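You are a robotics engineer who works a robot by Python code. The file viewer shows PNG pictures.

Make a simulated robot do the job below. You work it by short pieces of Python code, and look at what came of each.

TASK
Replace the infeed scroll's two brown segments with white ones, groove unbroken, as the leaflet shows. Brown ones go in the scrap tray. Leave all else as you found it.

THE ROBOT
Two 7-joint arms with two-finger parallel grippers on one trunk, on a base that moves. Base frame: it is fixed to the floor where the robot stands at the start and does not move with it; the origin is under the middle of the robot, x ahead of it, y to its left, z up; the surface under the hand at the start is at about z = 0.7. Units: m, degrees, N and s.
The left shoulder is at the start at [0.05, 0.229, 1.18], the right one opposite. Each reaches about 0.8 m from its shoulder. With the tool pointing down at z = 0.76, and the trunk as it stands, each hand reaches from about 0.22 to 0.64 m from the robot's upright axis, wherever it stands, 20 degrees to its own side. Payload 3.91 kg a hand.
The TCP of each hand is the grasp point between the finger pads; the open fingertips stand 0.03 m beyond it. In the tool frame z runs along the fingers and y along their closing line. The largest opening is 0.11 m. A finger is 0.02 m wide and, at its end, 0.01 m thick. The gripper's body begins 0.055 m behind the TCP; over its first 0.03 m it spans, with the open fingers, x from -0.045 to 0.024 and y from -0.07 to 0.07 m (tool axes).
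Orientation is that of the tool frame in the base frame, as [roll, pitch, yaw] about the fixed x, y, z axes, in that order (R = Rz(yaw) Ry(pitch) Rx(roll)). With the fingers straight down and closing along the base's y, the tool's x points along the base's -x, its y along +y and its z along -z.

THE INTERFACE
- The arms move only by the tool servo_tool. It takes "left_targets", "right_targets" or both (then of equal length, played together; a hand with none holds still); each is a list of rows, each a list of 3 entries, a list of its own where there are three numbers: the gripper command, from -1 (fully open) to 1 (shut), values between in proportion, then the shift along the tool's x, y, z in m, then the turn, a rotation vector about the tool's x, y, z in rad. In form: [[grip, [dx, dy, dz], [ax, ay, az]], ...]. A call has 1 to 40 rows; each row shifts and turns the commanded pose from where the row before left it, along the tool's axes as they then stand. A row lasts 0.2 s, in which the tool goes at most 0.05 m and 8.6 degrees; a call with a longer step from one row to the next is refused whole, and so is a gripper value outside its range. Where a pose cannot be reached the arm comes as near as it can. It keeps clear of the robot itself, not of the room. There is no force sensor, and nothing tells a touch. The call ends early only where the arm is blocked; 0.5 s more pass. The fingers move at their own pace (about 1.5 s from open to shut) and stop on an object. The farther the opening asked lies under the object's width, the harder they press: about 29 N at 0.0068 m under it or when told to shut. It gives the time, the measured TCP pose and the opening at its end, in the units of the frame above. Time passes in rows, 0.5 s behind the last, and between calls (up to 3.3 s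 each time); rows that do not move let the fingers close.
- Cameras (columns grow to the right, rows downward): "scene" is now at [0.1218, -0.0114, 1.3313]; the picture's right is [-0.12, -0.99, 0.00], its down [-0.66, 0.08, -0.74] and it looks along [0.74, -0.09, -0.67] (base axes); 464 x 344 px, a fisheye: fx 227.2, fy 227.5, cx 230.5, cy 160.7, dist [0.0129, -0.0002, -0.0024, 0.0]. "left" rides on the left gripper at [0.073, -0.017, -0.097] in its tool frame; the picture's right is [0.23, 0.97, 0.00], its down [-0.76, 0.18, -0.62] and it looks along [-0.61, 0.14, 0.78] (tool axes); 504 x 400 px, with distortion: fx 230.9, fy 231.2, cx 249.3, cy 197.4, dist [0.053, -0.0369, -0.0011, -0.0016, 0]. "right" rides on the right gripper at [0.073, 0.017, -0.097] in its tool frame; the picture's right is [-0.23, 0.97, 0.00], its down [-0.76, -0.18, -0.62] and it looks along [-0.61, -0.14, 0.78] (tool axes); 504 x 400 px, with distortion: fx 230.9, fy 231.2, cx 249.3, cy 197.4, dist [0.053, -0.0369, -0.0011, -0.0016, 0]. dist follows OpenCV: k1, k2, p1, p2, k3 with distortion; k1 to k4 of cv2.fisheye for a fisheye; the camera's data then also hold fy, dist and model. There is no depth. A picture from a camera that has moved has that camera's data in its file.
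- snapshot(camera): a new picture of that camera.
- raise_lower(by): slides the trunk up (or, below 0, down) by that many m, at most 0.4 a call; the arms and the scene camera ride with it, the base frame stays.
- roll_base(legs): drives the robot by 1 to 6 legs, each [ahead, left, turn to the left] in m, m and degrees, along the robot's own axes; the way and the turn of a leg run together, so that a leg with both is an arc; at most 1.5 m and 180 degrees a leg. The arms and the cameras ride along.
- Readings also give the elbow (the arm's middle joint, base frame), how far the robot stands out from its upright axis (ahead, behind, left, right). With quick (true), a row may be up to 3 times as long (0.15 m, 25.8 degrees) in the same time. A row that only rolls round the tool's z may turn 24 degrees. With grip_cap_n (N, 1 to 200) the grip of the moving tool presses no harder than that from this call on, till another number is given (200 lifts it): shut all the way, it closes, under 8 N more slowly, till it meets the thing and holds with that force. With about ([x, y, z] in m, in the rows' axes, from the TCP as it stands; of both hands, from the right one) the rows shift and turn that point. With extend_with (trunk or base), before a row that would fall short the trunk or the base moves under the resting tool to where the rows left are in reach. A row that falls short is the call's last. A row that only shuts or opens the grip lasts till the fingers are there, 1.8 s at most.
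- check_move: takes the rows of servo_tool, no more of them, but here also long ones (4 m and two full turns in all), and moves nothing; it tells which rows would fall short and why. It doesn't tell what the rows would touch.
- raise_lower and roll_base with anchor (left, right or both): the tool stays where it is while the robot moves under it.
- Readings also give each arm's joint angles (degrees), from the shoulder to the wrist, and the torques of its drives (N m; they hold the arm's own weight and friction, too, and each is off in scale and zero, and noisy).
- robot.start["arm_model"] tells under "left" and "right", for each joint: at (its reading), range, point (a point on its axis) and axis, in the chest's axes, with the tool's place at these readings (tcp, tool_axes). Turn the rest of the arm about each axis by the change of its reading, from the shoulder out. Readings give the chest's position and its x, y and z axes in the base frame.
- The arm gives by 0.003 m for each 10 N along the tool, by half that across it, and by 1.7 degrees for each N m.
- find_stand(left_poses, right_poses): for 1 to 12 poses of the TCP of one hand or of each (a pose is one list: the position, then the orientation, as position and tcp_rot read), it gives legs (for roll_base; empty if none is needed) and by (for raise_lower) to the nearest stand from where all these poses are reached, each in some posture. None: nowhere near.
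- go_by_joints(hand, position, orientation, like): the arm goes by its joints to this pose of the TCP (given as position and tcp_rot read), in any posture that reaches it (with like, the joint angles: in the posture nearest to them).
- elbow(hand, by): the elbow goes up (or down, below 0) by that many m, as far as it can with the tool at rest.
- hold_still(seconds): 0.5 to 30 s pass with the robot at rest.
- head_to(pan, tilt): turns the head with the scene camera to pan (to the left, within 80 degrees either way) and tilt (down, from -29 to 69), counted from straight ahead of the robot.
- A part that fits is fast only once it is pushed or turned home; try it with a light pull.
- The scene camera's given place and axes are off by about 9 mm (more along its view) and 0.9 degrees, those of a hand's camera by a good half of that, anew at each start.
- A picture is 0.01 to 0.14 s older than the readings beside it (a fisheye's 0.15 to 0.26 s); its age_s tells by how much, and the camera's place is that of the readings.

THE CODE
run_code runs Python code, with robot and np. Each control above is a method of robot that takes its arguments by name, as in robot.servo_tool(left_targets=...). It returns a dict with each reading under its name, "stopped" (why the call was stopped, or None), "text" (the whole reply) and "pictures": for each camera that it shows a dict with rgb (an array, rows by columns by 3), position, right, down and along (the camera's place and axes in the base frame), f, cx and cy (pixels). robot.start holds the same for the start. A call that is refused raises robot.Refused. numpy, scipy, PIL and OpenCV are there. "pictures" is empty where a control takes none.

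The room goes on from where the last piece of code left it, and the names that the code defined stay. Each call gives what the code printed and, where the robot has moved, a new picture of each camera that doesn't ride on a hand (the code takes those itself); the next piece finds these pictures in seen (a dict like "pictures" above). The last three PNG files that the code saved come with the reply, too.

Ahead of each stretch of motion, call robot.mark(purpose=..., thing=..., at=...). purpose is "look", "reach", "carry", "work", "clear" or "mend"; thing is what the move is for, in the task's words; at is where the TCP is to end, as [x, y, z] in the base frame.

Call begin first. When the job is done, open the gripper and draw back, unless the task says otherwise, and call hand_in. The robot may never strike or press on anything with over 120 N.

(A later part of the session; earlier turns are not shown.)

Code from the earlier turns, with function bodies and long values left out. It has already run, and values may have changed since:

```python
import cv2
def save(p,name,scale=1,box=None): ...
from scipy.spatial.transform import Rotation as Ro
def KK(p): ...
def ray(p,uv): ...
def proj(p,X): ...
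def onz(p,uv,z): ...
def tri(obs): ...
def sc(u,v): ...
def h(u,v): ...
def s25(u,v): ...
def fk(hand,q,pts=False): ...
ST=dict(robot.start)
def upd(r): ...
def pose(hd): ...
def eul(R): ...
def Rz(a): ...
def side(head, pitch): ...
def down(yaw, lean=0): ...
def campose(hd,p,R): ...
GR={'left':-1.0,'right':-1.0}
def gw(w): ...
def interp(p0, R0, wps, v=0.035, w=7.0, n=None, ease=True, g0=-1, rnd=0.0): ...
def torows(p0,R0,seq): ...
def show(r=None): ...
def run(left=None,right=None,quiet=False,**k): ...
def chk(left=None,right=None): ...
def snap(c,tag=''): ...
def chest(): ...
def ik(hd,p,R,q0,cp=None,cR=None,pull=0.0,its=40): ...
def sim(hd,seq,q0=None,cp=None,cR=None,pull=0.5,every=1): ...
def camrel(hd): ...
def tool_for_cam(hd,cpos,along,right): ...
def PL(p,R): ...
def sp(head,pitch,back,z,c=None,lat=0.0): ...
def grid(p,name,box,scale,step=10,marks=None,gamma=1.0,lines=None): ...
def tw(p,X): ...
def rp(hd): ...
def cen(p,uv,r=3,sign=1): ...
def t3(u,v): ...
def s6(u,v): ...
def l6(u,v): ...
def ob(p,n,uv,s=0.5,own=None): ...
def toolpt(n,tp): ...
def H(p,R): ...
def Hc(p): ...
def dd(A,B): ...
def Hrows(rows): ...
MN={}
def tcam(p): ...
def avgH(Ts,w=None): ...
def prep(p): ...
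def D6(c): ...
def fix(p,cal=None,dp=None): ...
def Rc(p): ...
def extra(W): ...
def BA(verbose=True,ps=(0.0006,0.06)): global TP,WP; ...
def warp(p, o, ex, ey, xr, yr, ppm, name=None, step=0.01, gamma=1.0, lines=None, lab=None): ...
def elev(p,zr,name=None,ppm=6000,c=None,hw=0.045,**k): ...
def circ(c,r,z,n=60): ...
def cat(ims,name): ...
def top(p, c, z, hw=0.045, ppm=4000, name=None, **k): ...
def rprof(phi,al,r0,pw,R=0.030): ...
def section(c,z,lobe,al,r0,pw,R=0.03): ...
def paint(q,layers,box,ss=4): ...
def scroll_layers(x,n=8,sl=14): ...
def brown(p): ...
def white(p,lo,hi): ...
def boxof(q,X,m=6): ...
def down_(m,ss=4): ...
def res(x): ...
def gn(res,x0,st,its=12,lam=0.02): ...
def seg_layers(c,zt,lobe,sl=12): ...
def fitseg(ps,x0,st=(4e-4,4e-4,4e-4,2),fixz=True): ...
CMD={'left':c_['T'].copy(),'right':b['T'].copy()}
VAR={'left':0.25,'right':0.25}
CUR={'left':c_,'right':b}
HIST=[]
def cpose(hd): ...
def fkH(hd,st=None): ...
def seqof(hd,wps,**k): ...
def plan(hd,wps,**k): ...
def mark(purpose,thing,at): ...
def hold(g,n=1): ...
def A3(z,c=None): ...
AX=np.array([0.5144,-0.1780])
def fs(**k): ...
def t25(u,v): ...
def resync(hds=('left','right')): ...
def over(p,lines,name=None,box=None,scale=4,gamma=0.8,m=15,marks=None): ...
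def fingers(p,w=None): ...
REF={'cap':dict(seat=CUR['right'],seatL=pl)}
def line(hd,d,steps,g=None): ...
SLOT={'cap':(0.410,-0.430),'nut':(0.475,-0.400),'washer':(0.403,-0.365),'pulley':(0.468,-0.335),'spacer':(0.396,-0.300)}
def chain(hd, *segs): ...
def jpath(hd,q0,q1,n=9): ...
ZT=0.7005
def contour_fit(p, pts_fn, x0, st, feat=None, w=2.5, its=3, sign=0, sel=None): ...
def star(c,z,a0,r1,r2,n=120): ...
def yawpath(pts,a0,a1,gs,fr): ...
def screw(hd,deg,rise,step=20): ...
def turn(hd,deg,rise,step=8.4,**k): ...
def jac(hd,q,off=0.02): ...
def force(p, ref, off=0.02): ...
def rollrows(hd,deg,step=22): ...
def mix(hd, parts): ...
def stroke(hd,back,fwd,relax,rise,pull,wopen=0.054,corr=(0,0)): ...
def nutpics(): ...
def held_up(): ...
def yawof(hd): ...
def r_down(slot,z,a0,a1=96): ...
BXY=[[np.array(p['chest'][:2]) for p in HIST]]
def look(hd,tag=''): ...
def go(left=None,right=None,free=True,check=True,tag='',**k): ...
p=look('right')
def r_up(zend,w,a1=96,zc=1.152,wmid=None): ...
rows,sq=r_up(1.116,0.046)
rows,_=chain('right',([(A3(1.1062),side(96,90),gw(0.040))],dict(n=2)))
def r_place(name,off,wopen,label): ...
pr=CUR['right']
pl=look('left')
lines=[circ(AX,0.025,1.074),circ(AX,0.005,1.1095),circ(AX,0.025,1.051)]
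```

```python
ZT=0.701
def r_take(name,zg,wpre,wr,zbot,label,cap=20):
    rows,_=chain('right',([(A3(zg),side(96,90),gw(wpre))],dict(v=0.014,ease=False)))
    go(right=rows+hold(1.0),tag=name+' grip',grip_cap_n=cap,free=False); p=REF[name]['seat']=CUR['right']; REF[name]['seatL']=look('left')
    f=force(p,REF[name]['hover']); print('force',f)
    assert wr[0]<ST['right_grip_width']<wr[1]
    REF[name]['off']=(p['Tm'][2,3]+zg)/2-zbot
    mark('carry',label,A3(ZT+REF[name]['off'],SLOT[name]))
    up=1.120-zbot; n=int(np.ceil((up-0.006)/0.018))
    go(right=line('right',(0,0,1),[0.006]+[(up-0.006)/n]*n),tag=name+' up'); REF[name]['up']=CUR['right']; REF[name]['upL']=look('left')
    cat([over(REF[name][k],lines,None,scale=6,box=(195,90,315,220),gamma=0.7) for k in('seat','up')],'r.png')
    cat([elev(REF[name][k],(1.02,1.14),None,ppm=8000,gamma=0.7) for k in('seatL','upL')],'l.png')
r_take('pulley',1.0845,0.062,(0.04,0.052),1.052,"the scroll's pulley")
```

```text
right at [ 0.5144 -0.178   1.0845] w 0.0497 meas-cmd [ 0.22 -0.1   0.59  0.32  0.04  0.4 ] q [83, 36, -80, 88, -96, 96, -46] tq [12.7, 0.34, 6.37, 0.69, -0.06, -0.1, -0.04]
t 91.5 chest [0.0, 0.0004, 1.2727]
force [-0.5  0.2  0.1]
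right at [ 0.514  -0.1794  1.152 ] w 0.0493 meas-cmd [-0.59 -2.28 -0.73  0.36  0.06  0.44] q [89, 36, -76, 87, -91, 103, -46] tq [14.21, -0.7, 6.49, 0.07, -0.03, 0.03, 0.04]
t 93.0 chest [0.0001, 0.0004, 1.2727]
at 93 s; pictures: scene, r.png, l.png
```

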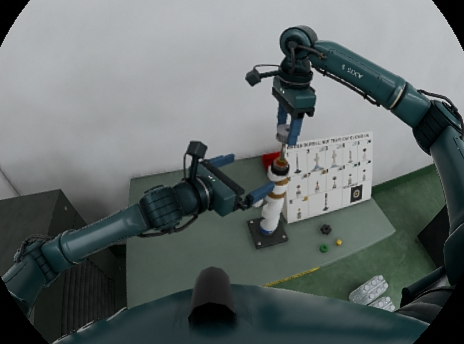

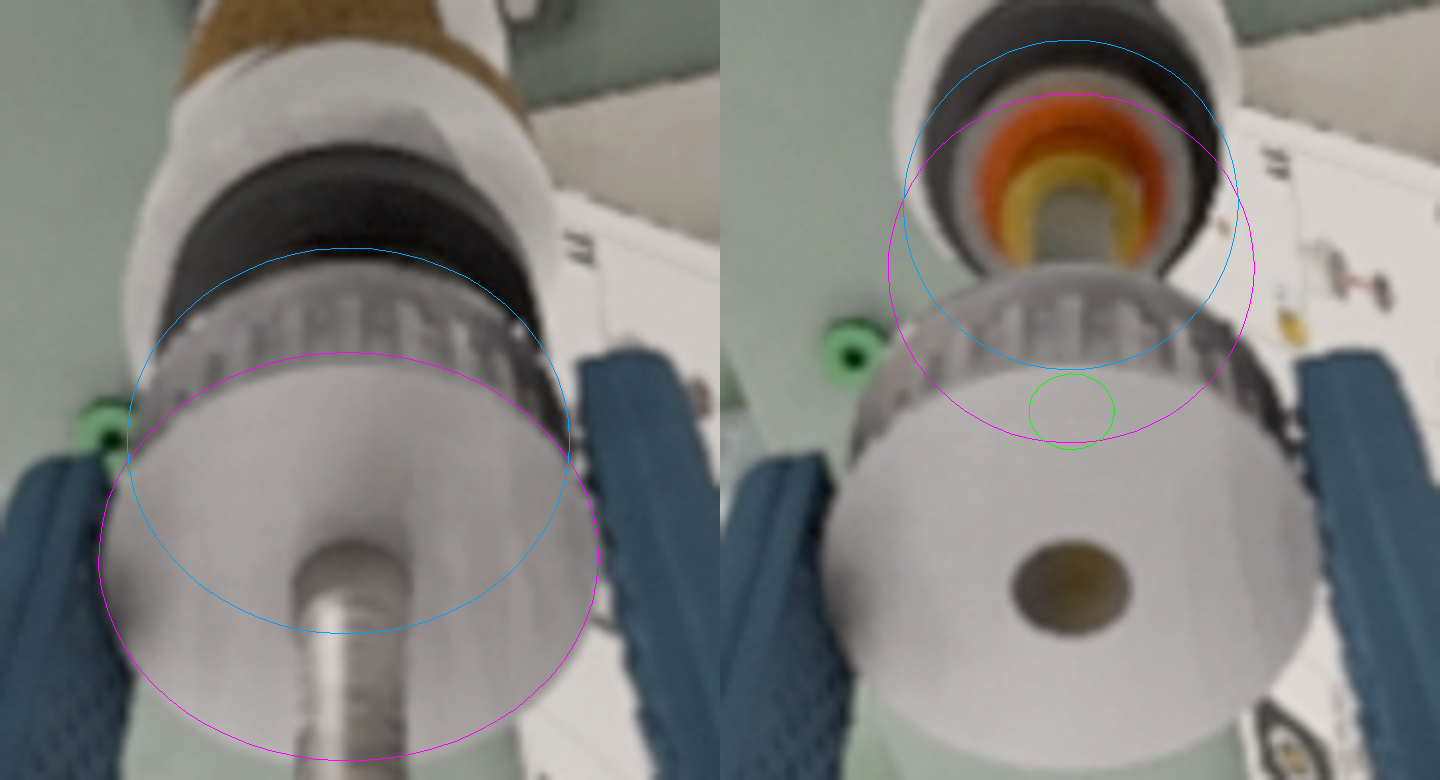

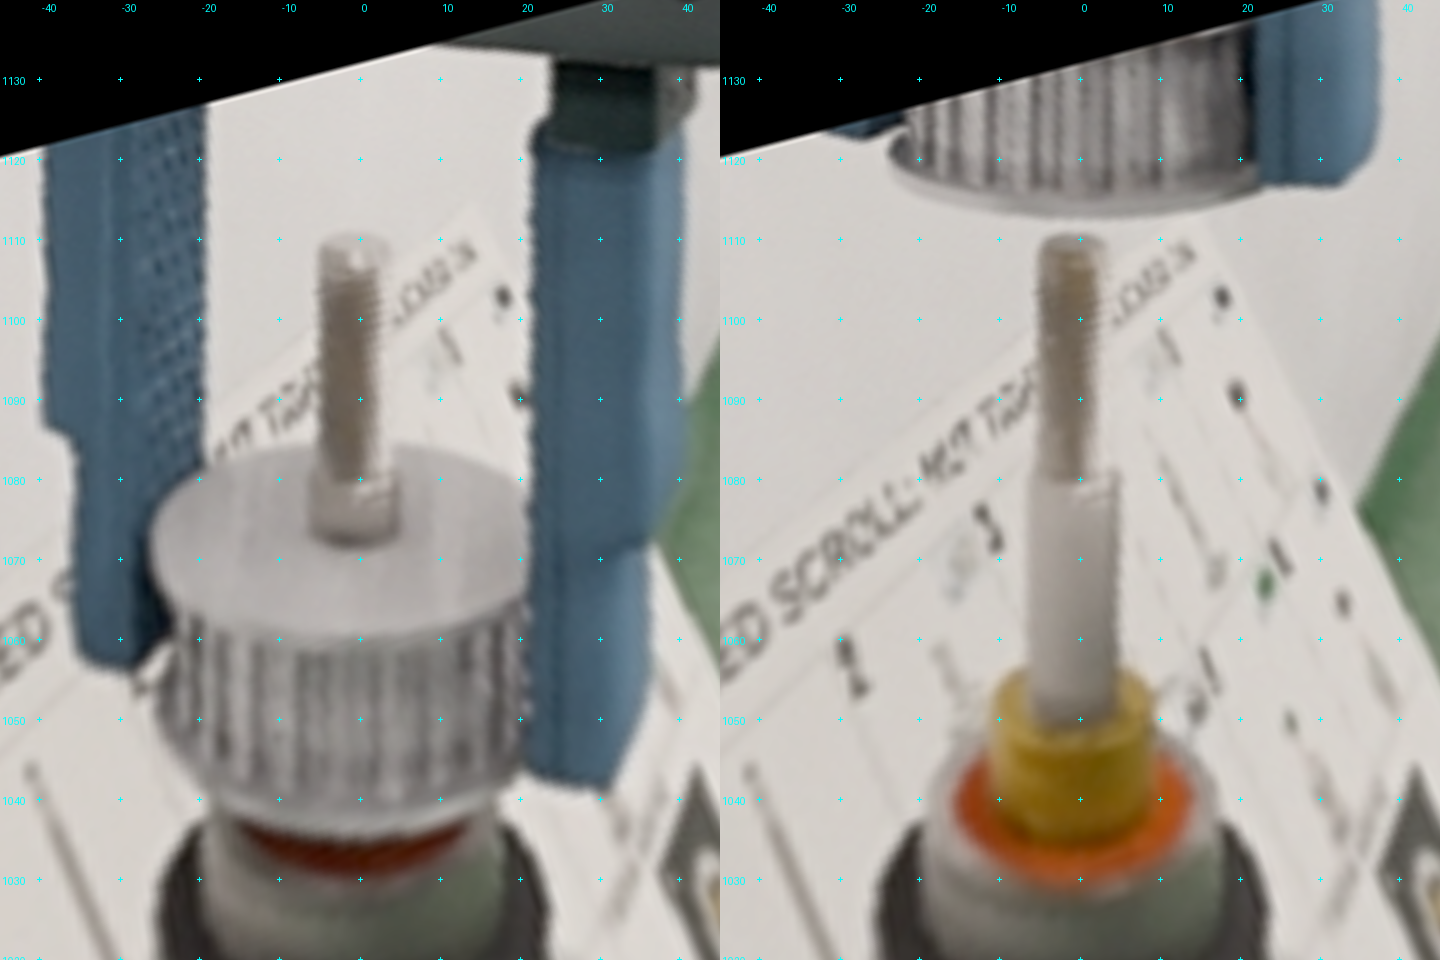

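```python
r_place('pulley',REF['pulley']['off'],0.066,"the scroll's pulley")
mark('reach',"the scroll's brass spacer",A3(1.0725))
go(right=r_up(1.086,0.040)[0],tag='spacer hover')
pr=CUR['right']; pl=look('left'); REF['spacer']=dict(hover=pr,hoverL=pl)
lines=[circ(AX,0.010,1.052),circ(AX,0.005,1.1095),circ(AX,0.0185,1.040)]
over(pr,lines+fingers(pr),'r.png',scale=5,gamma=0.7); elev(pl,(1.0,1.12),'l.png',ppm=8000,gamma=0.7,lines=lines+fingers(pr))
```

```text
right at [ 0.4678 -0.3305  0.7406] w 0.0491 meas-cmd [-0.2   5.67  1.07 -0.09 -0.14 -0.13] q [50, 40, -88, 60, -107, 54, -71] tq [11.02, 3.72, 4.22, 1.37, -0.18, -0.14, 0.02]
t 96.3 chest [-0.0009, 0.0007, 1.2722]
right at [ 0.4678 -0.3311  0.7344] w 0.0661 meas-cmd [-0.08 -1.24  1.21 -0.1  -0.05 -0.08] q [49, 39, -88, 58, -106, 53, -72] tq [11.26, 3.69, 3.82, 1.16, -0.06, -0.02, 0.0]
t 97.3 chest [-0.001, 0.0007, 1.2722]
right at [ 0.5147 -0.1793  1.0835] w 0.0398 meas-cmd [ 0.28 -1.4  -2.63  0.09  0.02 -0.18] q [83, 36, -80, 88, -96, 96, -45] tq [13.18, 0.46, 6.3, 0.59, -0.1, -0.1, -0.07]
t 101.2 chest [-0.0003, 0.0002, 1.2737]
at 101 s; pictures: scene, t.png, r.png, l.png
```

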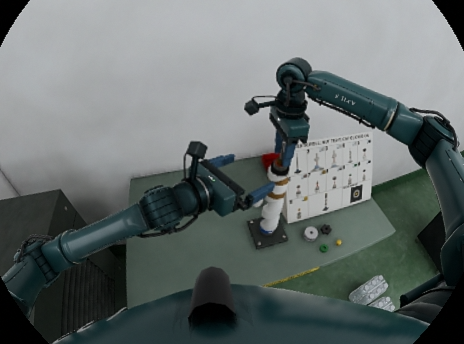

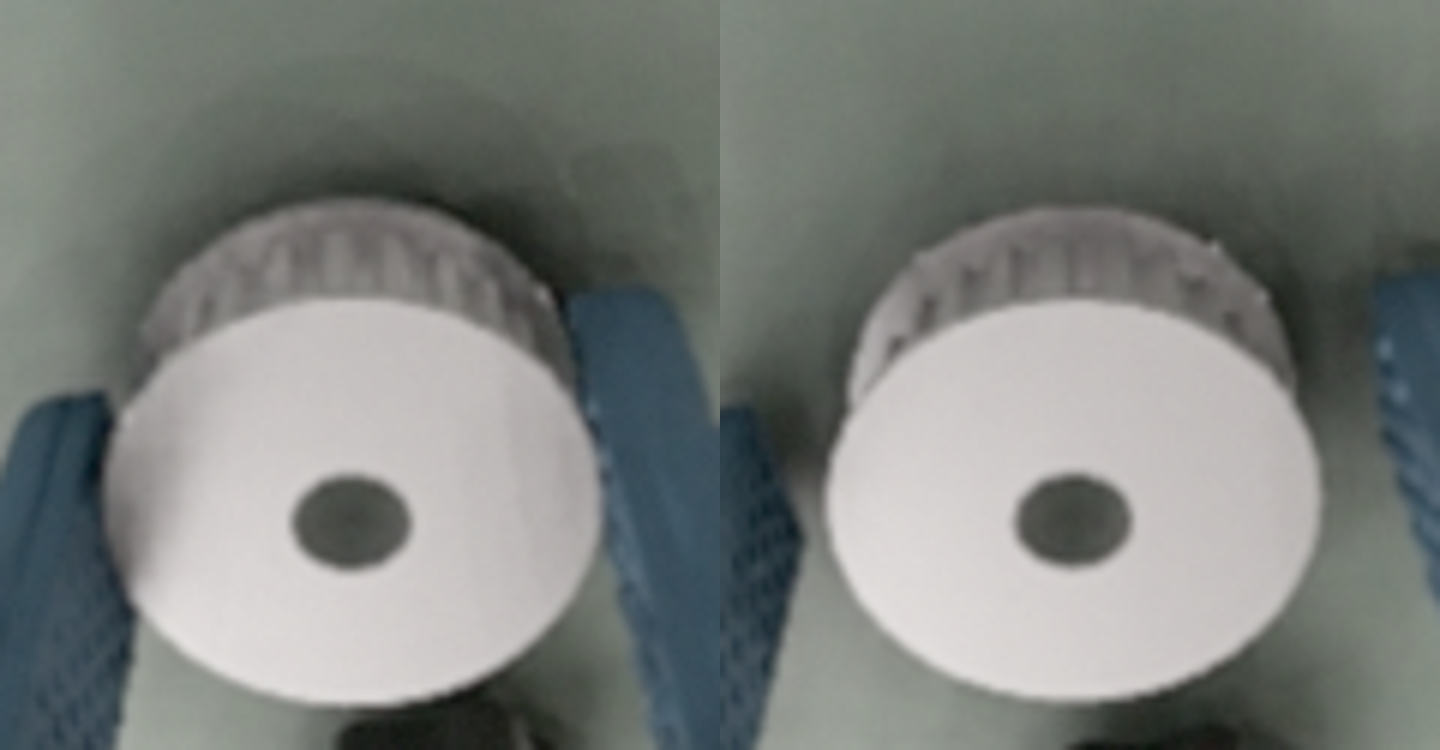

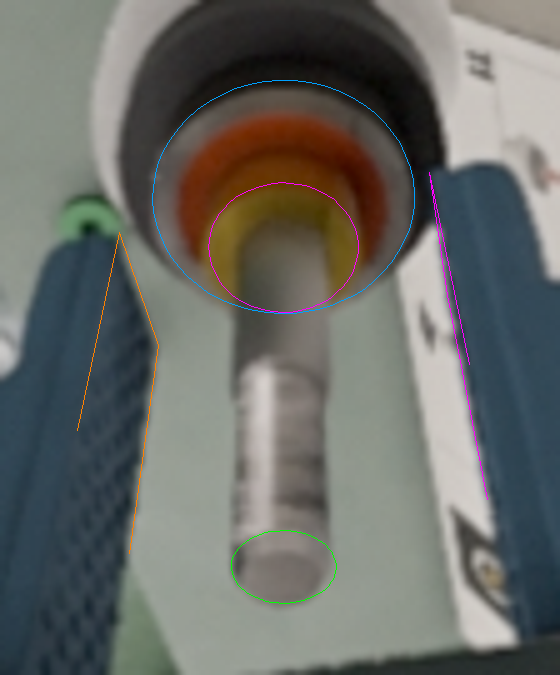

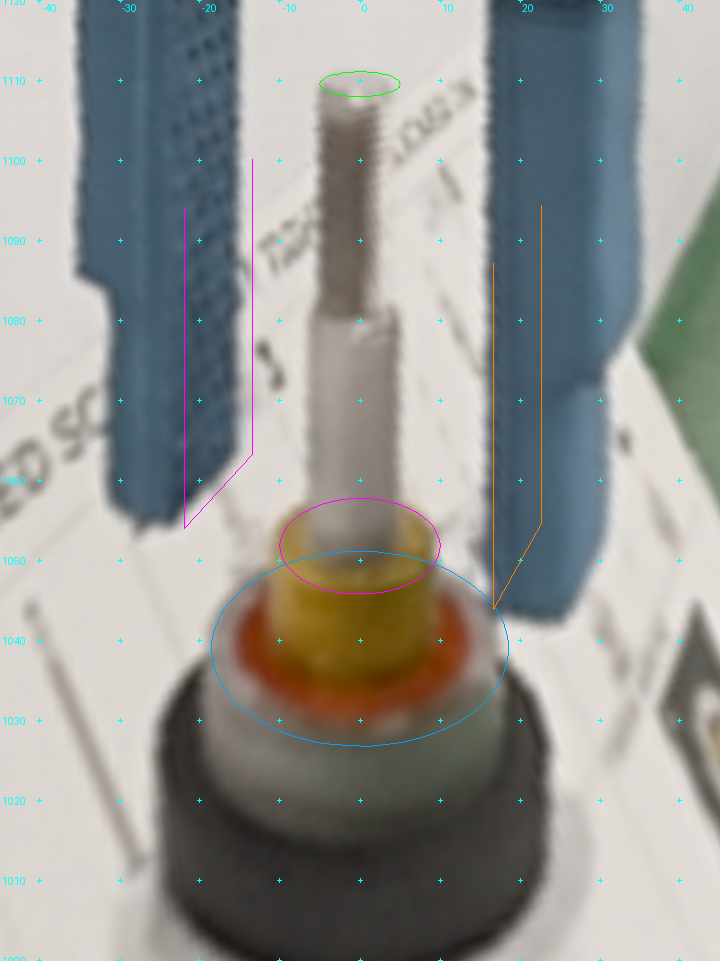

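```python
def blend(A,B,gp,gr):
    D=Ro.from_matrix(A[:3,:3].T@B[:3,:3]).as_rotvec(); return H(A[:3,3]*(1-gp)+B[:3,3]*gp,A[:3,:3]@Ro.from_rotvec(D*gr).as_matrix())
def go(left=None,right=None,free=True,check=True,tag='',**k):
    if check:
        n=max(len(left or []),len(right or [])); aa={}
        for hd,rw in(('left',left),('right',right)):
            if rw: aa[hd+'_targets']=list(rw)+[[rw[-1][0],[0,0,0],[0,0,0]]]*(n-len(rw))
        t=robot.check_move(**aa)['text']
        if 'every row is in reach' not in t: print(t); raise RuntimeError('not in reach')
    z0=ST['chest position'][2]; r=run(left,right,quiet=True,**k); dz=abs(ST['chest position'][2]-z0)
    for hd,rw in(('left',left),('right',right)):
        if not rw: continue
        CMD[hd]=CMD[hd]@Hrows(rw); p=look(hd,tag); e=dd(CMD[hd],p['Tm'])
        path=sum(np.linalg.norm(x[1])+0.1*np.linalg.norm(x[2]) for x in rw)
        if r['stopped']: CMD[hd]=p['Tm'].copy(); VAR[hd]=0.2
        elif free:
            VAR[hd]+=0.04+min(path,0.4)*1.5+(2 if dz>0.0015 else 0); g=VAR[hd]/(VAR[hd]+0.25); VAR[hd]*=1-g
            CMD[hd]=blend(CMD[hd],p['Tm'],g,0.3 if path>0.15 else 0.05)
        p['cmd']=CMD[hd].copy(); HIST.append(p)
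        print(hd,'at',CMD[hd][:3,3],'w',p['w'],'meas-cmd',e,'q',p['q'].round().astype(int).tolist(),'tq',p['tq'].tolist())
    print('t',ST['time_s'],'chest',ST['chest position'])
    if r['stopped']: raise RuntimeError('stopped')
    return r
r_take('spacer',1.0735,0.036,(0.016,0.022),1.040,"the scroll's brass spacer")
```

```text
right at [ 0.5144 -0.178   1.0735] w 0.02 meas-cmd [ 0.98 -0.69 -0.1   0.09  0.15  0.26] q [82, 36, -80, 88, -97, 95, -46] tq [13.27, 0.3, 6.23, 0.83, -0.07, -0.09, 0.0]
t 102.3 chest [-0.0003, 0.0001, 1.2737]
force [-0.2  0.1  0.2]
right at [ 0.5151 -0.178   1.1554] w 0.02 meas-cmd [1.14 0.03 3.36 0.21 0.1  0.28] q [90, 35, -76, 86, -91, 104, -46] tq [13.95, -0.81, 6.11, 0.07, -0.06, 0.05, 0.03]
t 104.0 chest [-0.0003, 0.0, 1.2737]
at 104 s; pictures: scene, r.png, l.png
```

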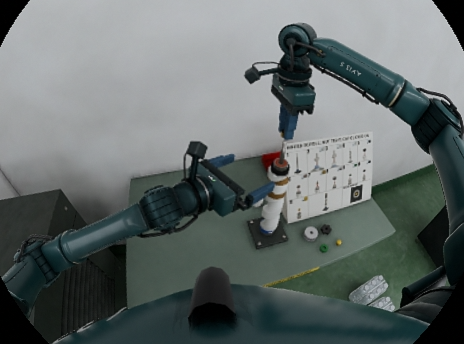

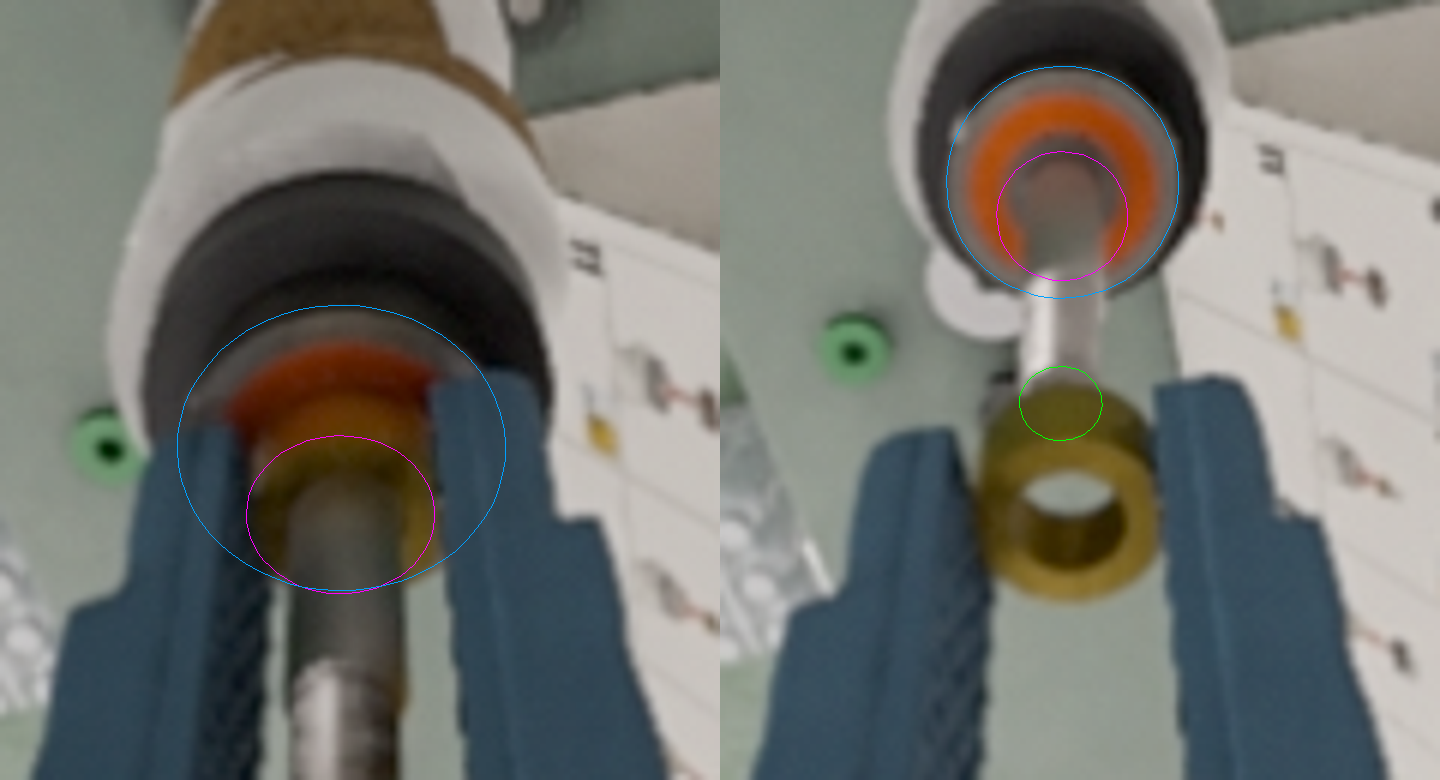

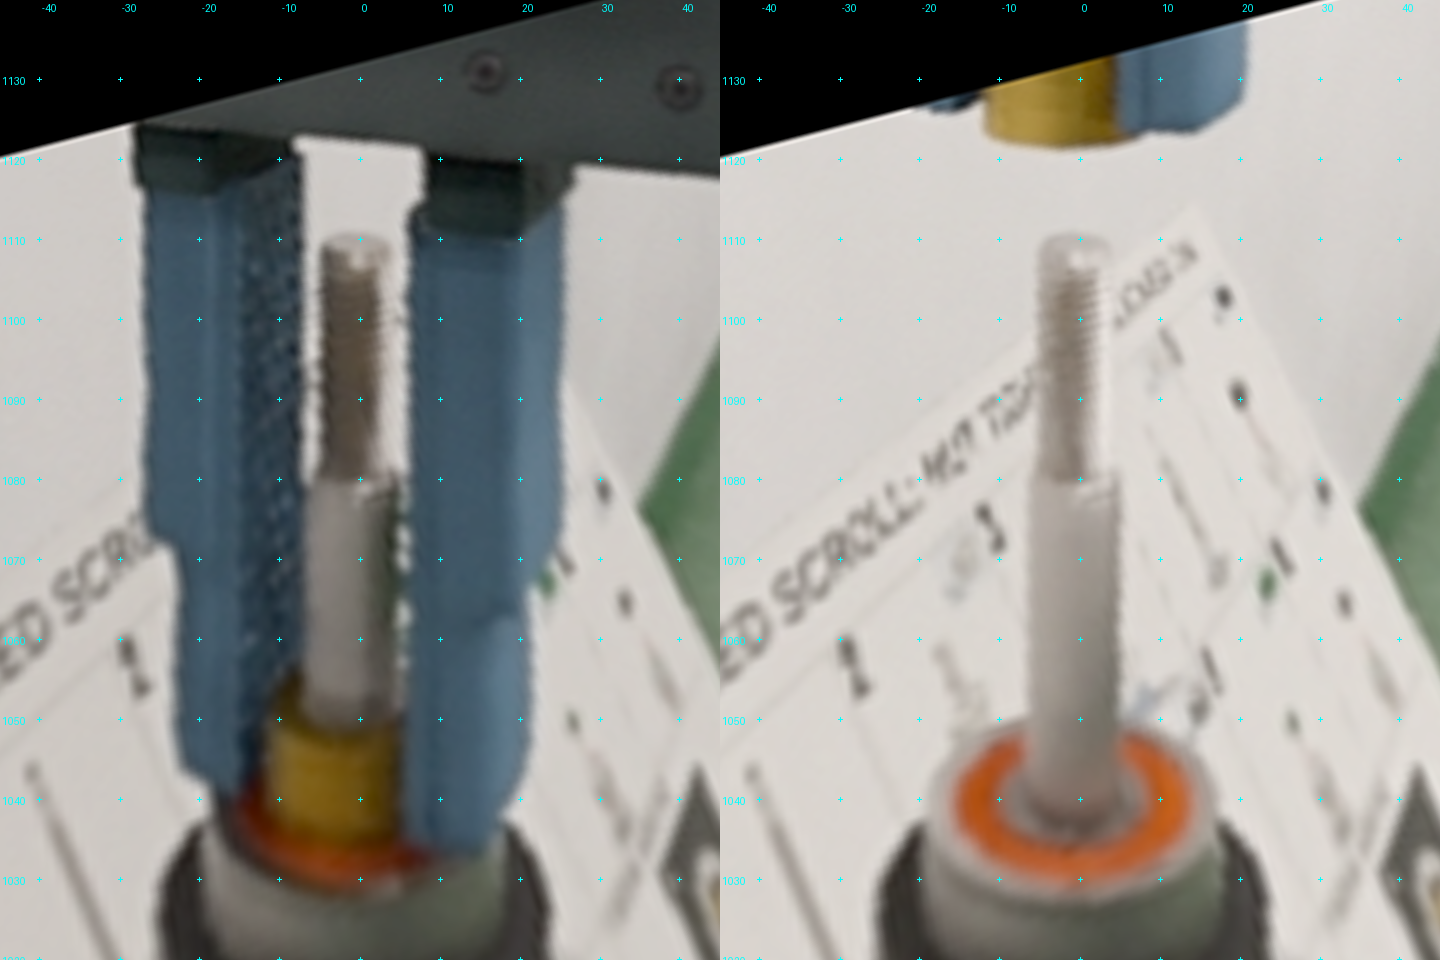

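```python
r=robot.snapshot(camera='right'); print(r.keys()); print(r['text'])
p=prep(snap('right')); print(tcam(p)[:3,3],tcam(REF['spacer']['up'])[:3,3],REF['spacer']['up']['hp'][0],REF['spacer']['up']['fk'][:3,3])
def shift(p1,p2,box):
    g=lambda p:cv2.cvtColor(p['rgb'],cv2.COLOR_RGB2GRAY).astype(np.float32)
    a_,b_=g(p1)[box[1]:box[3],box[0]:box[2]],g(p2); W=np.array([[1,0,box[0]],[0,1,box[1]]],np.float32)
    cc,W=cv2.findTransformECC(a_,b_,W,cv2.MOTION_TRANSLATION,(3,100,1e-5),None,3); return W[:,2]-box[:2],cc
print(shift(REF['spacer']['up'],p,(225,92,280,140)))
```

```text
dict_keys(['stopped', 'text', 'taken', 'pictures'])
taken
[ 0.5157 -0.1782  1.1569] [ 0.5157 -0.1782  1.1569] [ 0.5151 -0.1781  1.1568] [ 0.5158 -0.1776  1.1569]
(array([ 0.007, -0.015]), 0.9993026967361093)
at 104 s; pictures: none, as the robot has not moved
```

```python
ZC=0.020; PITCH=35
def sg(c,zg,head,back=0.0,up=0.0,pitch=PITCH,zc=ZC):
    R=side(head,pitch); u=np.array([np.cos(np.radians(head)),np.sin(np.radians(head)),0])
    return A3(zg+up,c)-R[:,2]*zc-u*back,R
p=look('left'); print(dd(CMD['left'],p['Tm'])); CMD['left']=p['Tm'].copy(); VAR['left']=0.2
SLOT.update(bearing=(0.545,0.055),disc=(0.545,0.175)); HD=dict(bearing=-25,disc=-15)
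HL=-62
pL,RL=sg(AX,1.044,HL,back=0.03,up=0.012)
seq=seqof('left',[(pL,RL,gw(0.06)),sg(AX,1.044,HL),sg(AX,1.14,HL),sg(AX,1.14,HL,back=0.08),sg(SLOT['bearing'],0.80,HD['bearing']),sg(SLOT['bearing'],0.717,HD['bearing'])],v=0.035)
sim('left',seq,every=2); chk(left=torows(*cpose('left'),seq))
```

```text
[ 0.13 -0.37  0.76 -0.01 -0.    0.  ]
0 [ 0.449 -0.076  1.083] [  47.   27.  -69.  115. -158.   37.   33.] err 0.0 el [0.26 0.35 1.08]
2 [ 0.482 -0.122  1.071] [  60.   17.  -75.  100. -137.   43.   23.] err 0.0 el [0.31 0.3  1.13]
4 [ 0.507 -0.164  1.068] [  65.    8.  -77.   86. -129.   43.   17.] err 0.0 el [0.33 0.26 1.15]
6 [ 0.507 -0.164  1.136] [  72.    8.  -74.   89. -123.   49.   18.] err 0.0 el [0.35 0.26 1.19]
8 [ 0.482 -0.118  1.151] [  73.   17.  -73.  101. -123.   52.   22.] err 0.0 el [0.34 0.3  1.19]
10 [ 0.475 -0.077  1.116] [  67.   24.  -74.  108. -130.   51.   26.] err 0.0 el [0.32 0.34 1.17]
12 [ 0.486 -0.049  1.056] [  59.   27.  -75.  108. -142.   48.   32.] err 0.0 el [0.29 0.36 1.13]
14 [ 0.497 -0.022  0.995] [  50.   29.  -74.  105. -153.   45.   36.] err 0.0 el [0.27 0.36 1.1 ]
16 [0.508 0.006 0.934] [  36.   27.  -65.   99. -163.   42.   33.] err 0.0 el [0.22 0.36 1.05]
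18 [0.519 0.034 0.873] [   5.   -5.  -15.   90. -163.   44.  -25.] err 2.5 el [0.1  0.2  0.97]
20 [0.53  0.061 0.813] [   5.  -14.   -2.   78. -163.   34.  -39.] err 0.0 el [0.09 0.15 0.98]
22 [0.53  0.062 0.745] [  10.   -8.   -8.   59. -151.   20.  -43.] err 0.0 el [0.12 0.18 0.97]
23 [0.53  0.062 0.728] [  12.   -6.  -11.   54. -145.   15.  -45.] err 0.0 el [0.13 0.19 0.98]
left hand would fall short: row 19, 20, 21 (row 19: joint 5 at its end (1 is at the shoulder); short by 0.019 m and 2.0 degrees; another posture of the arm reaches the last pose; with extend_with the robot looks for a place from which the rows are in reach)
at 104 s; pictures: scene
```

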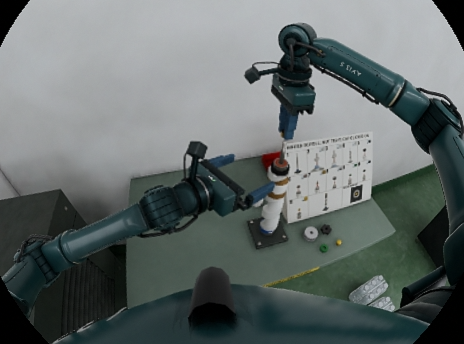

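```python
def ok(hd,seq):
    t=robot.check_move(**{hd+'_targets':torows(*cpose(hd),seq)})['text']; return 'OK' if 'every row is in reach' in t else t[22:150]
for slot in[(0.545,0.055),(0.50,0.06),(0.52,0.15)]:
    for hh in(-35,-50,-62,-75):
        wps=[(pL,RL,gw(0.06)),sg(AX,1.044,HL),sg(AX,1.14,HL),sg(AX,1.14,HL,back=0.08),sg(slot,0.80,hh),sg(slot,0.717,hh),sg(slot,0.80,hh),sg(AX,1.05,HL,back=0.08),sg(AX,1.03,HL)]
        seq=seqof('left',wps,v=0.04); print(slot,hh,len(seq),ok('left',seq))
sim('left',seqof('left',[(pL,RL,gw(0.06)),sg(AX,1.14,HL),sg(AX,1.14,HL,back=0.08),sg((0.545,0.055),0.80,-62),sg((0.545,0.055),0.717,-62)],v=0.03),every=3)
```

```text
(0.545, 0.055) -35 33 OK
(0.545, 0.055) -50 33 OK
(0.545, 0.055) -62 33 OK
(0.545, 0.055) -75 33 OK
(0.5, 0.06) -35 33 OK
(0.5, 0.06) -50 33 OK
(0.5, 0.06) -62 33 OK
(0.5, 0.06) -75 33 OK
(0.52, 0.15) -35 36 OK
(0.52, 0.15) -50 36 OK
(0.52, 0.15) -62 36 OK
(0.52, 0.15) -75 36 OK
0 [ 0.45  -0.076  1.083] [  47.   27.  -69.  115. -158.   37.   33.] err 0.0 el [0.26 0.35 1.08]
3 [ 0.494 -0.14   1.077] [  65.   13.  -76.   93. -130.   46.   18.] err 0.0 el [0.33 0.28 1.15]
6 [ 0.503 -0.157  1.151] [  74.    9.  -73.   91. -122.   51.   19.] err 0.0 el [0.35 0.26 1.19]
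9 [ 0.472 -0.086  1.138] [  70.   23.  -73.  107. -123.   51.   22.] err 0.0 el [0.33 0.33 1.18]
12 [ 0.487 -0.049  1.061] [  63.   29.  -77.  104. -124.   41.   14.] err 0.0 el [0.3  0.37 1.15]
15 [ 0.503 -0.012  0.983] [  58.   33.  -81.   97. -119.   29.    2.] err 0.0 el [0.28 0.38 1.13]
18 [0.518 0.025 0.906] [  53.   33.  -85.   84. -100.   19.  -23.] err 0.0 el [0.27 0.38 1.11]
21 [0.534 0.062 0.828] [ 40.  27. -70.  66. -76.  25. -64.] err 0.0 el [0.24 0.36 1.06]
24 [0.537 0.069 0.743] [ 34.  12. -54.  36. -63.  34. -99.] err 0.0 el [0.23 0.28 1.03]
25 [0.537 0.069 0.728] [  35.    8.  -51.   26.  -61.   37. -107.] err 0.0 el [0.24 0.26 1.03]
at 104 s; pictures: scene
```

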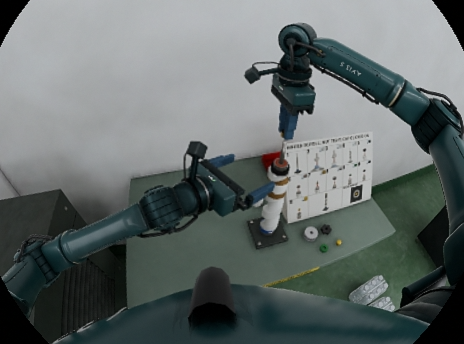

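```python
SLOT.update(bearing=(0.50,0.055),disc=(0.49,0.16)); HD=dict(bearing=-50,disc=-45)
name='spacer'; s=np.array(SLOT[name]); z=ZT+REF[name]['off']; z0=CMD['right'][2,3]
pts=[(0.488,-0.245,z0),(0.44,-0.30,1.04),A3(z+0.08,s),A3(z+0.006,s)]
rr=chain('right',(yawpath(pts,96,96,[None]*4,[0,0,1,1]),dict(v=0.04,w=8.4,rnd=1.2)))[0]
rl=hold(GR['left'],5)+plan('left',[(*sg(AX,1.044,HL,back=0.02,up=0.010),gw(0.060))],n=len(rr)-5)
go(left=rl,right=rr,tag='spacer low/bearing hover'); REF[name]['low']=CUR['right']; REF['bearing']=dict(hover=CUR['left'])
p0,R0=cpose('right')
go(right=plan('right',[((p0[0],p0[1],z),None)],n=2)+hold(GR['right'])+hold(gw(0.038)),tag=name+' free'); REF[name]['free']=CUR['right']
cat([over(REF[name][k],[],None,scale=6,box=(195,100,315,225),gamma=0.6) for k in('low','free')],'t.png')
pl=CUR['left']; lines=[circ(AX,0.018,1.040),circ(AX,0.0047,1.1095),circ(AX,0.0245,1.028),circ(AX,0.0058,1.081)]
over(pl,lines+fingers(pl),'l.png',scale=5)
```

```text
left at [ 0.4965 -0.1457  1.0662] w 0.0604 meas-cmd [-0.89  0.16  0.8   0.34 -0.24 -0.04] q [66, 12, -78, 92, -130, 44, 20] tq [14.31, -2.43, 9.73, 1.13, -0.1, -0.72, -0.03]
right at [ 0.3963 -0.3017  0.7399] w 0.02 meas-cmd [ 0.34 -1.86 -0.64  0.13  0.12  0.25] q [48, 48, -94, 80, -116, 52, -54] tq [9.68, 4.1, 4.21, 2.08, -0.2, 0.04, 0.05]
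t 107.3 chest [-0.0003, 0.0008, 1.2717]
right at [ 0.3963 -0.3017  0.7343] w 0.0381 meas-cmd [ 0.01  0.03 -0.23  0.08  0.08  0.13] q [47, 47, -94, 79, -116, 52, -54] tq [9.31, 4.08, 4.09, 1.83, -0.09, -0.01, 0.01]
t 108.3 chest [-0.0002, 0.0007, 1.2717]
at 108 s; pictures: scene, t.png, l.png
```

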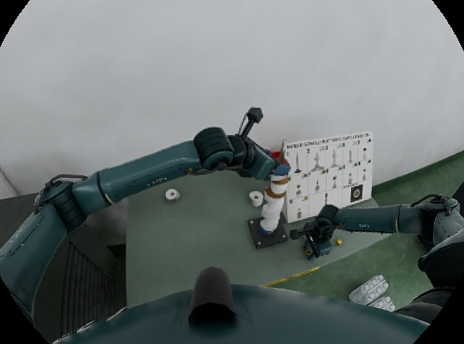

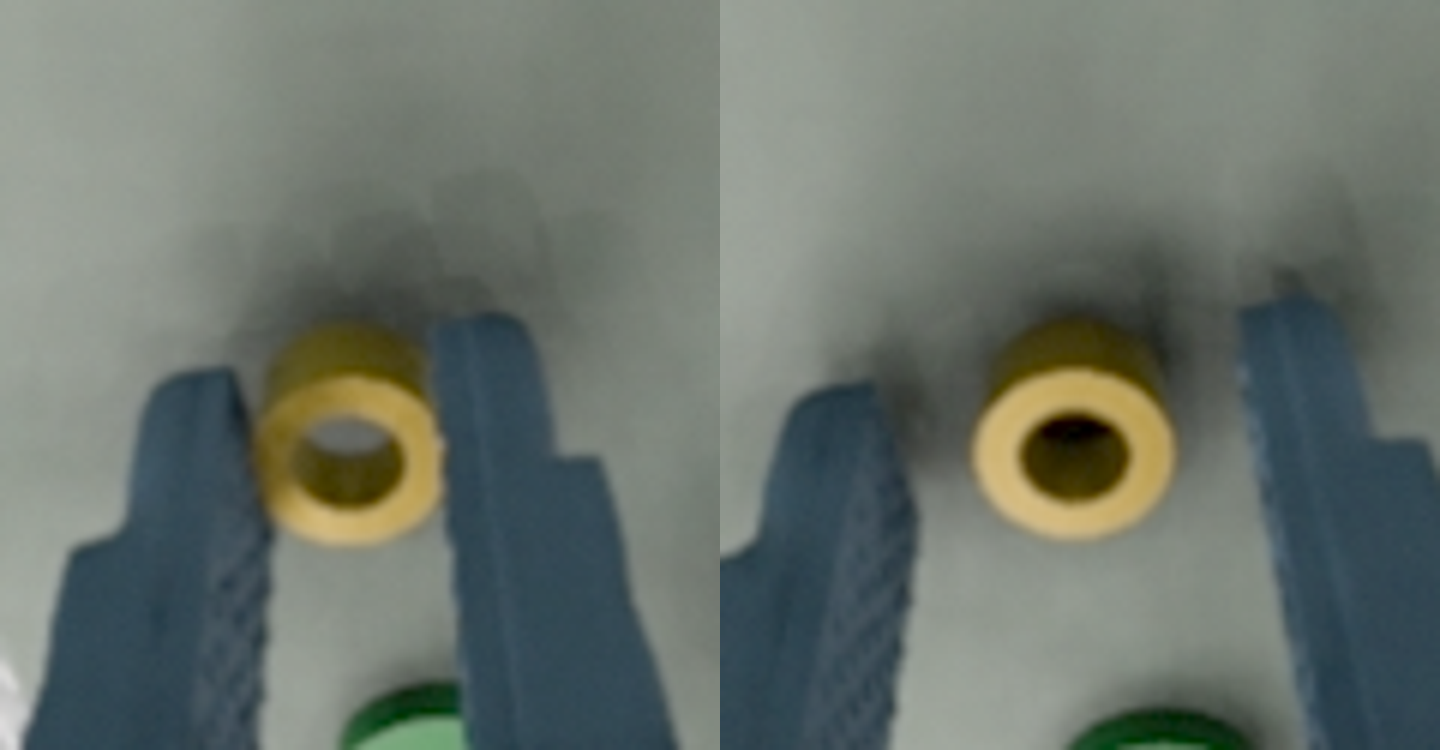

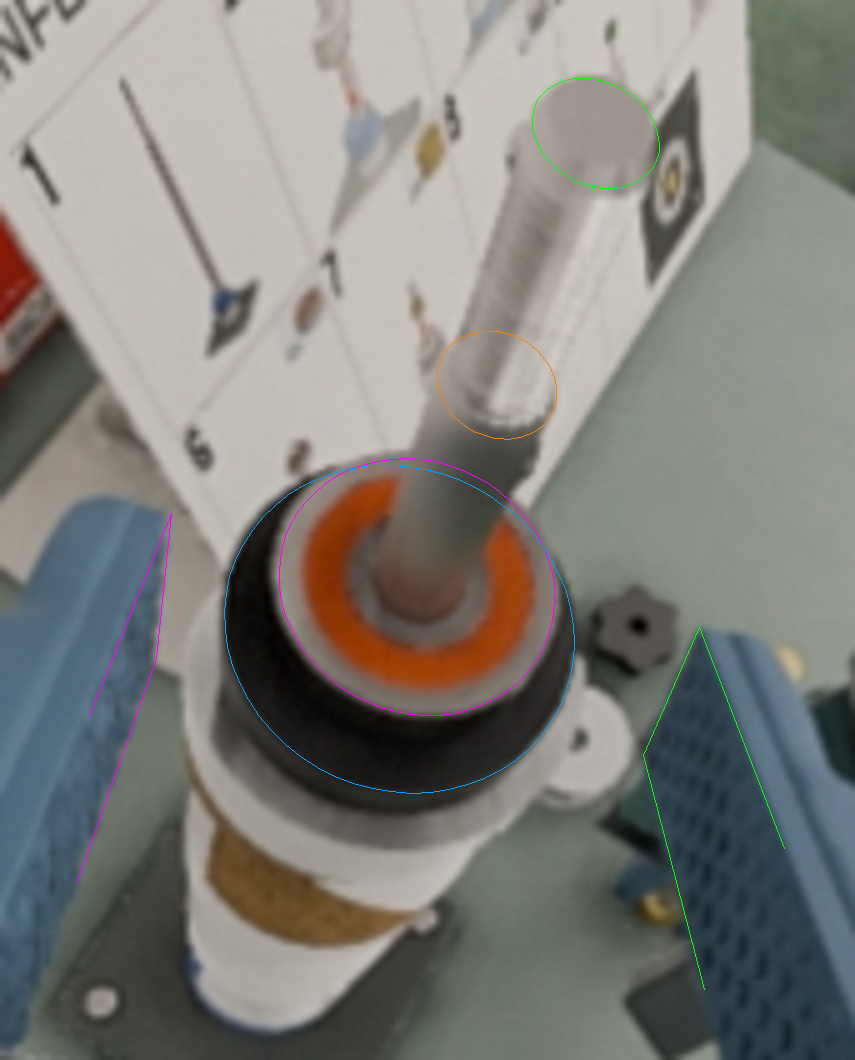

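```python
p0,R0=cpose('right'); pw,Rw=sp(50,18,0.16,1.075)
wr=[(p0+[0,0,0.06],None,None),((0.405,-0.325,0.93),side(70,55),gw(0.075)),(pw,Rw,gw(0.075))]
sq=seqof('right',wr,v=0.038,rnd=1); sim('right',sq,every=3); print(ok('right',sq))
rr=torows(*cpose('right'),sq)
rl=plan('left',[(*sg(AX,1.0445,HL),gw(0.054))],n=4)
mark('reach',"the scroll's bearing",sg(AX,1.0445,HL)[0])
go(left=rl,right=rr,tag='bearing pre'); pl=CUR['left']; pr=CUR['right']
over(pl,lines+fingers(pl),'l.png',scale=5,box=(170,70,360,260)); elev(pr,(0.98,1.12),'r.png',ppm=7000,gamma=0.7,lines=lines+fingers(pl),hw=0.07)
```

```text
0 [ 0.396 -0.302  0.753] [  49.   50.  -93.   83. -116.   53.  -53.] err 0.0 el [ 0.21 -0.45  1.13]
3 [ 0.399 -0.309  0.835] [  52.   62.  -87.   96. -104.   53.  -54.] err 0.0 el [ 0.18 -0.49  1.17]
6 [ 0.403 -0.32   0.9  ] [ 50.  74. -80. 100. -81.  46. -61.] err 0.0 el [ 0.14 -0.52  1.21]
9 [ 0.407 -0.319  0.968] [ 47.  83. -75. 106. -56.  37. -73.] err 0.0 el [ 0.1  -0.53  1.24]
12 [ 0.41  -0.307  1.039] [ 45.  92. -75. 113. -17.  26. -99.] err 0.0 el [ 0.06 -0.54  1.27]
14 [ 0.412 -0.301  1.075] [  50.   95.  -80.  117.    7.   24. -119.] err 0.0 el [ 0.05 -0.54  1.28]
OK
left at [ 0.5077 -0.164   1.0564] w 0.054 meas-cmd [ 1.77 -0.86  0.84  0.26 -0.26 -0.2 ] q [66, 8, -79, 86, -129, 42, 18] tq [14.54, -2.86, 9.88, 1.22, -0.15, -0.8, -0.03]
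right at [ 0.4119 -0.2999  1.0746] w 0.0751 meas-cmd [ 0.4   0.86 -0.48 -0.25 -0.04  0.09] q [43, 94, -73, 118, 8, 23, -119] tq [4.99, 5.95, 5.55, 0.94, 0.18, 0.47, 0.01]
t 111.9 chest [-0.0002, 0.0007, 1.2717]
at 112 s; pictures: scene, l.png, r.png
```

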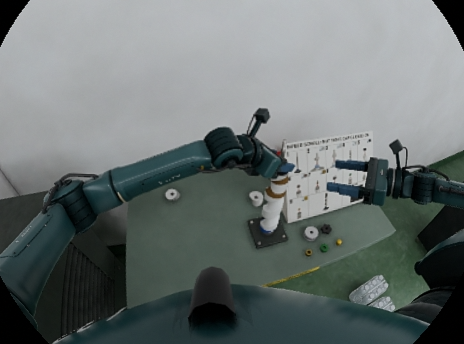

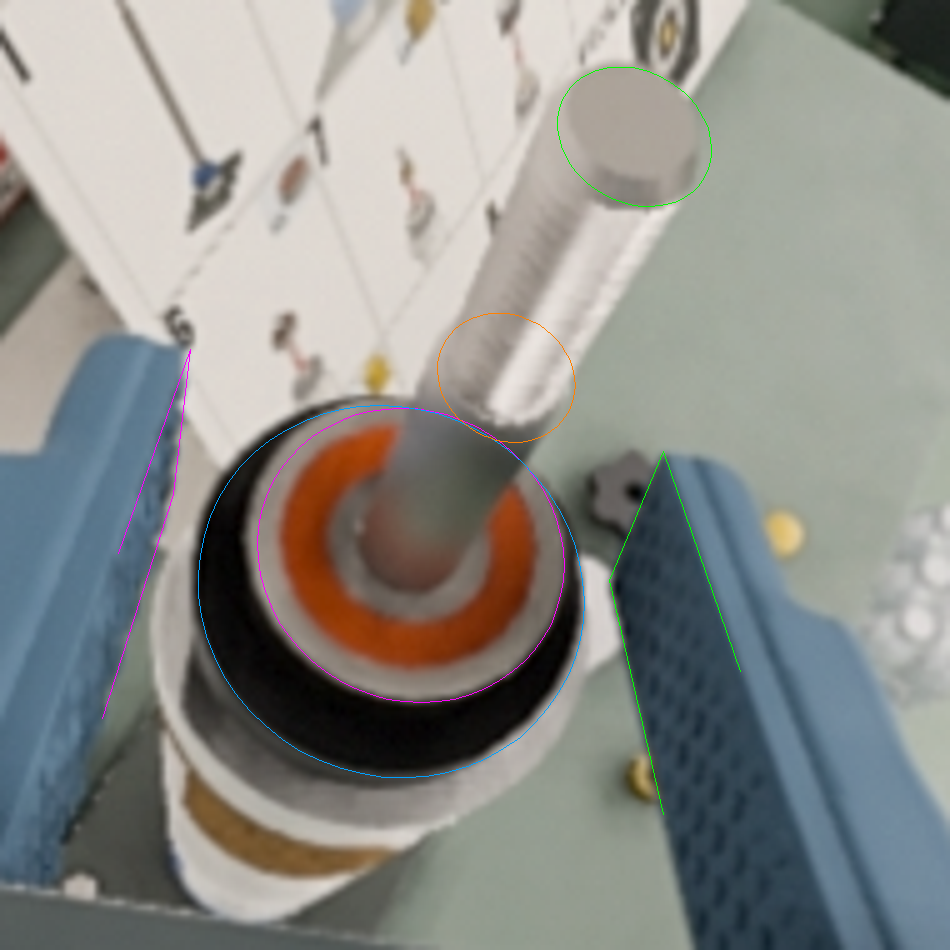

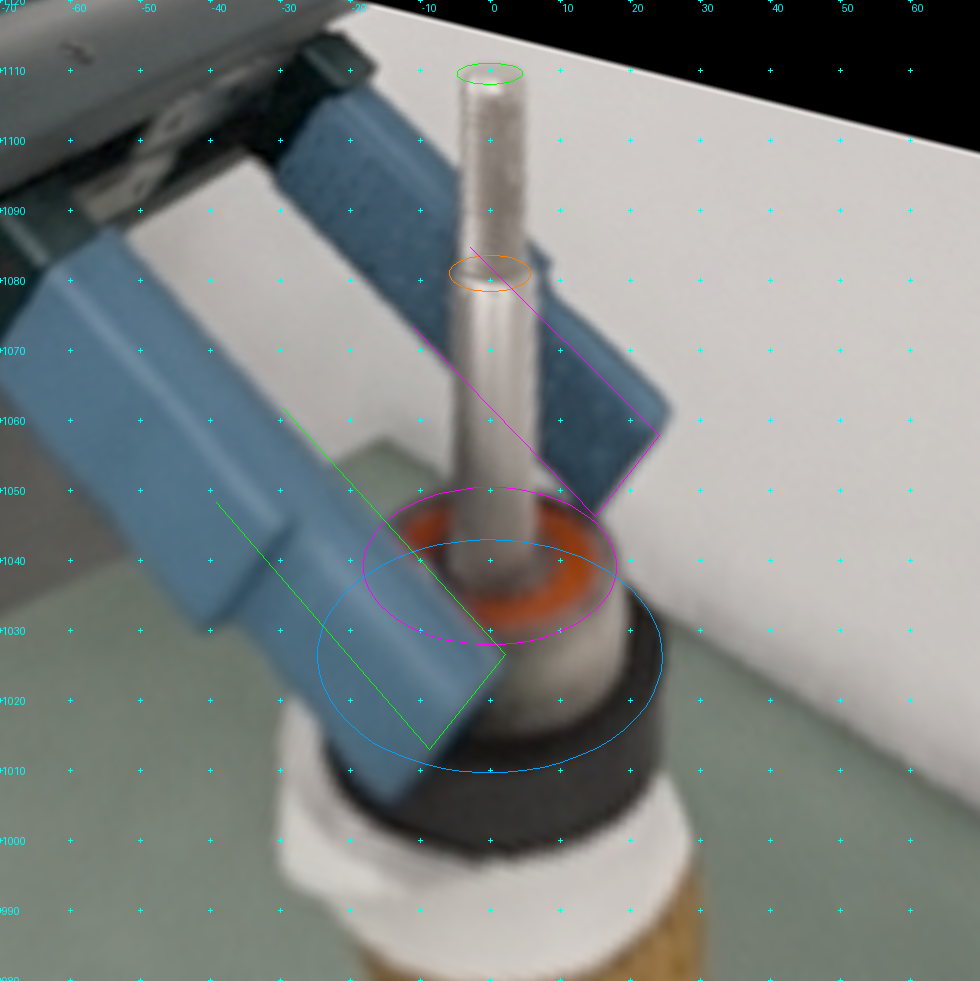

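```python
def s_take(hd,name,zg,head,wr,zbot,label,cap=20,dest=None,lat=0.0):
    oth='right' if hd=='left' else 'left'
    pt,Rt=sg(AX,zg,head); pt=pt+Rt[:,1]*lat; pre=REF[name]['pre']=CUR[hd]
    rows=[]
    d=pt-(CMD[hd][:3,3]+pre['Tm'][:3,3])/2
    if np.linalg.norm(d)>0.0006: rows=torows(*cpose(hd),[(cpose(hd)[0]+d,cpose(hd)[1],GR[hd])])
    go(**{hd:rows+hold(1.0)},tag=name+' grip',grip_cap_n=cap,free=False); p=REF[name]['seat']=CUR[hd]; REF[name]['seatO']=look(oth)
    print('force',force(p,pre)); assert wr[0]<ST[hd+'_grip_width']<wr[1]
    REF[name]['off']=(p['Tm'][2,3]+CMD[hd][2,3])/2-zbot
    mark('carry',label,dest)
    up=1.120-zbot; n=int(np.ceil((up-0.006)/0.02))
    go(**{hd:line(hd,(0,0,1),[0.006]+[(up-0.006)/n]*n)},tag=name+' up'); REF[name]['up']=CUR[hd]; REF[name]['upO']=look(oth)
    bx=(170,70,340,250)
    cat([over(REF[name][k],lines,None,scale=4.5,box=bx,gamma=0.7) for k in('seat','up')],'l.png')
    cat([elev(REF[name][k],(0.98,1.14),None,ppm=7000,gamma=0.7) for k in('seatO','upO')],'r.png')
s_take('left','bearing',1.0445,HL,(0.033,0.040),1.028,"the scroll's bearing",dest=sg(SLOT['bearing'],0.7175,HD['bearing'])[0])
```

```text
left at [ 0.5063 -0.1633  1.0558] w 0.0337 meas-cmd [ 0.31  0.41  0.66  0.31  0.04 -0.16] q [66, 9, -79, 86, -129, 42, 18] tq [14.45, -2.73, 9.91, 1.44, -0.15, -0.79, 0.01]
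t 113.5 chest [-0.0002, 0.0007, 1.2717]
force [-0.3  0.5  0.3]
left at [ 0.5058 -0.1641  1.1471] w 0.0337 meas-cmd [-0.93 -1.39 -1.23  0.35  0.13 -0.2 ] q [75, 8, -74, 90, -122, 50, 19] tq [15.6, -1.61, 10.94, 0.75, -0.09, -0.86, -0.08]
t 115.2 chest [0.0015, -0.0003, 1.271]
at 115 s; pictures: scene, l.png, r.png
```

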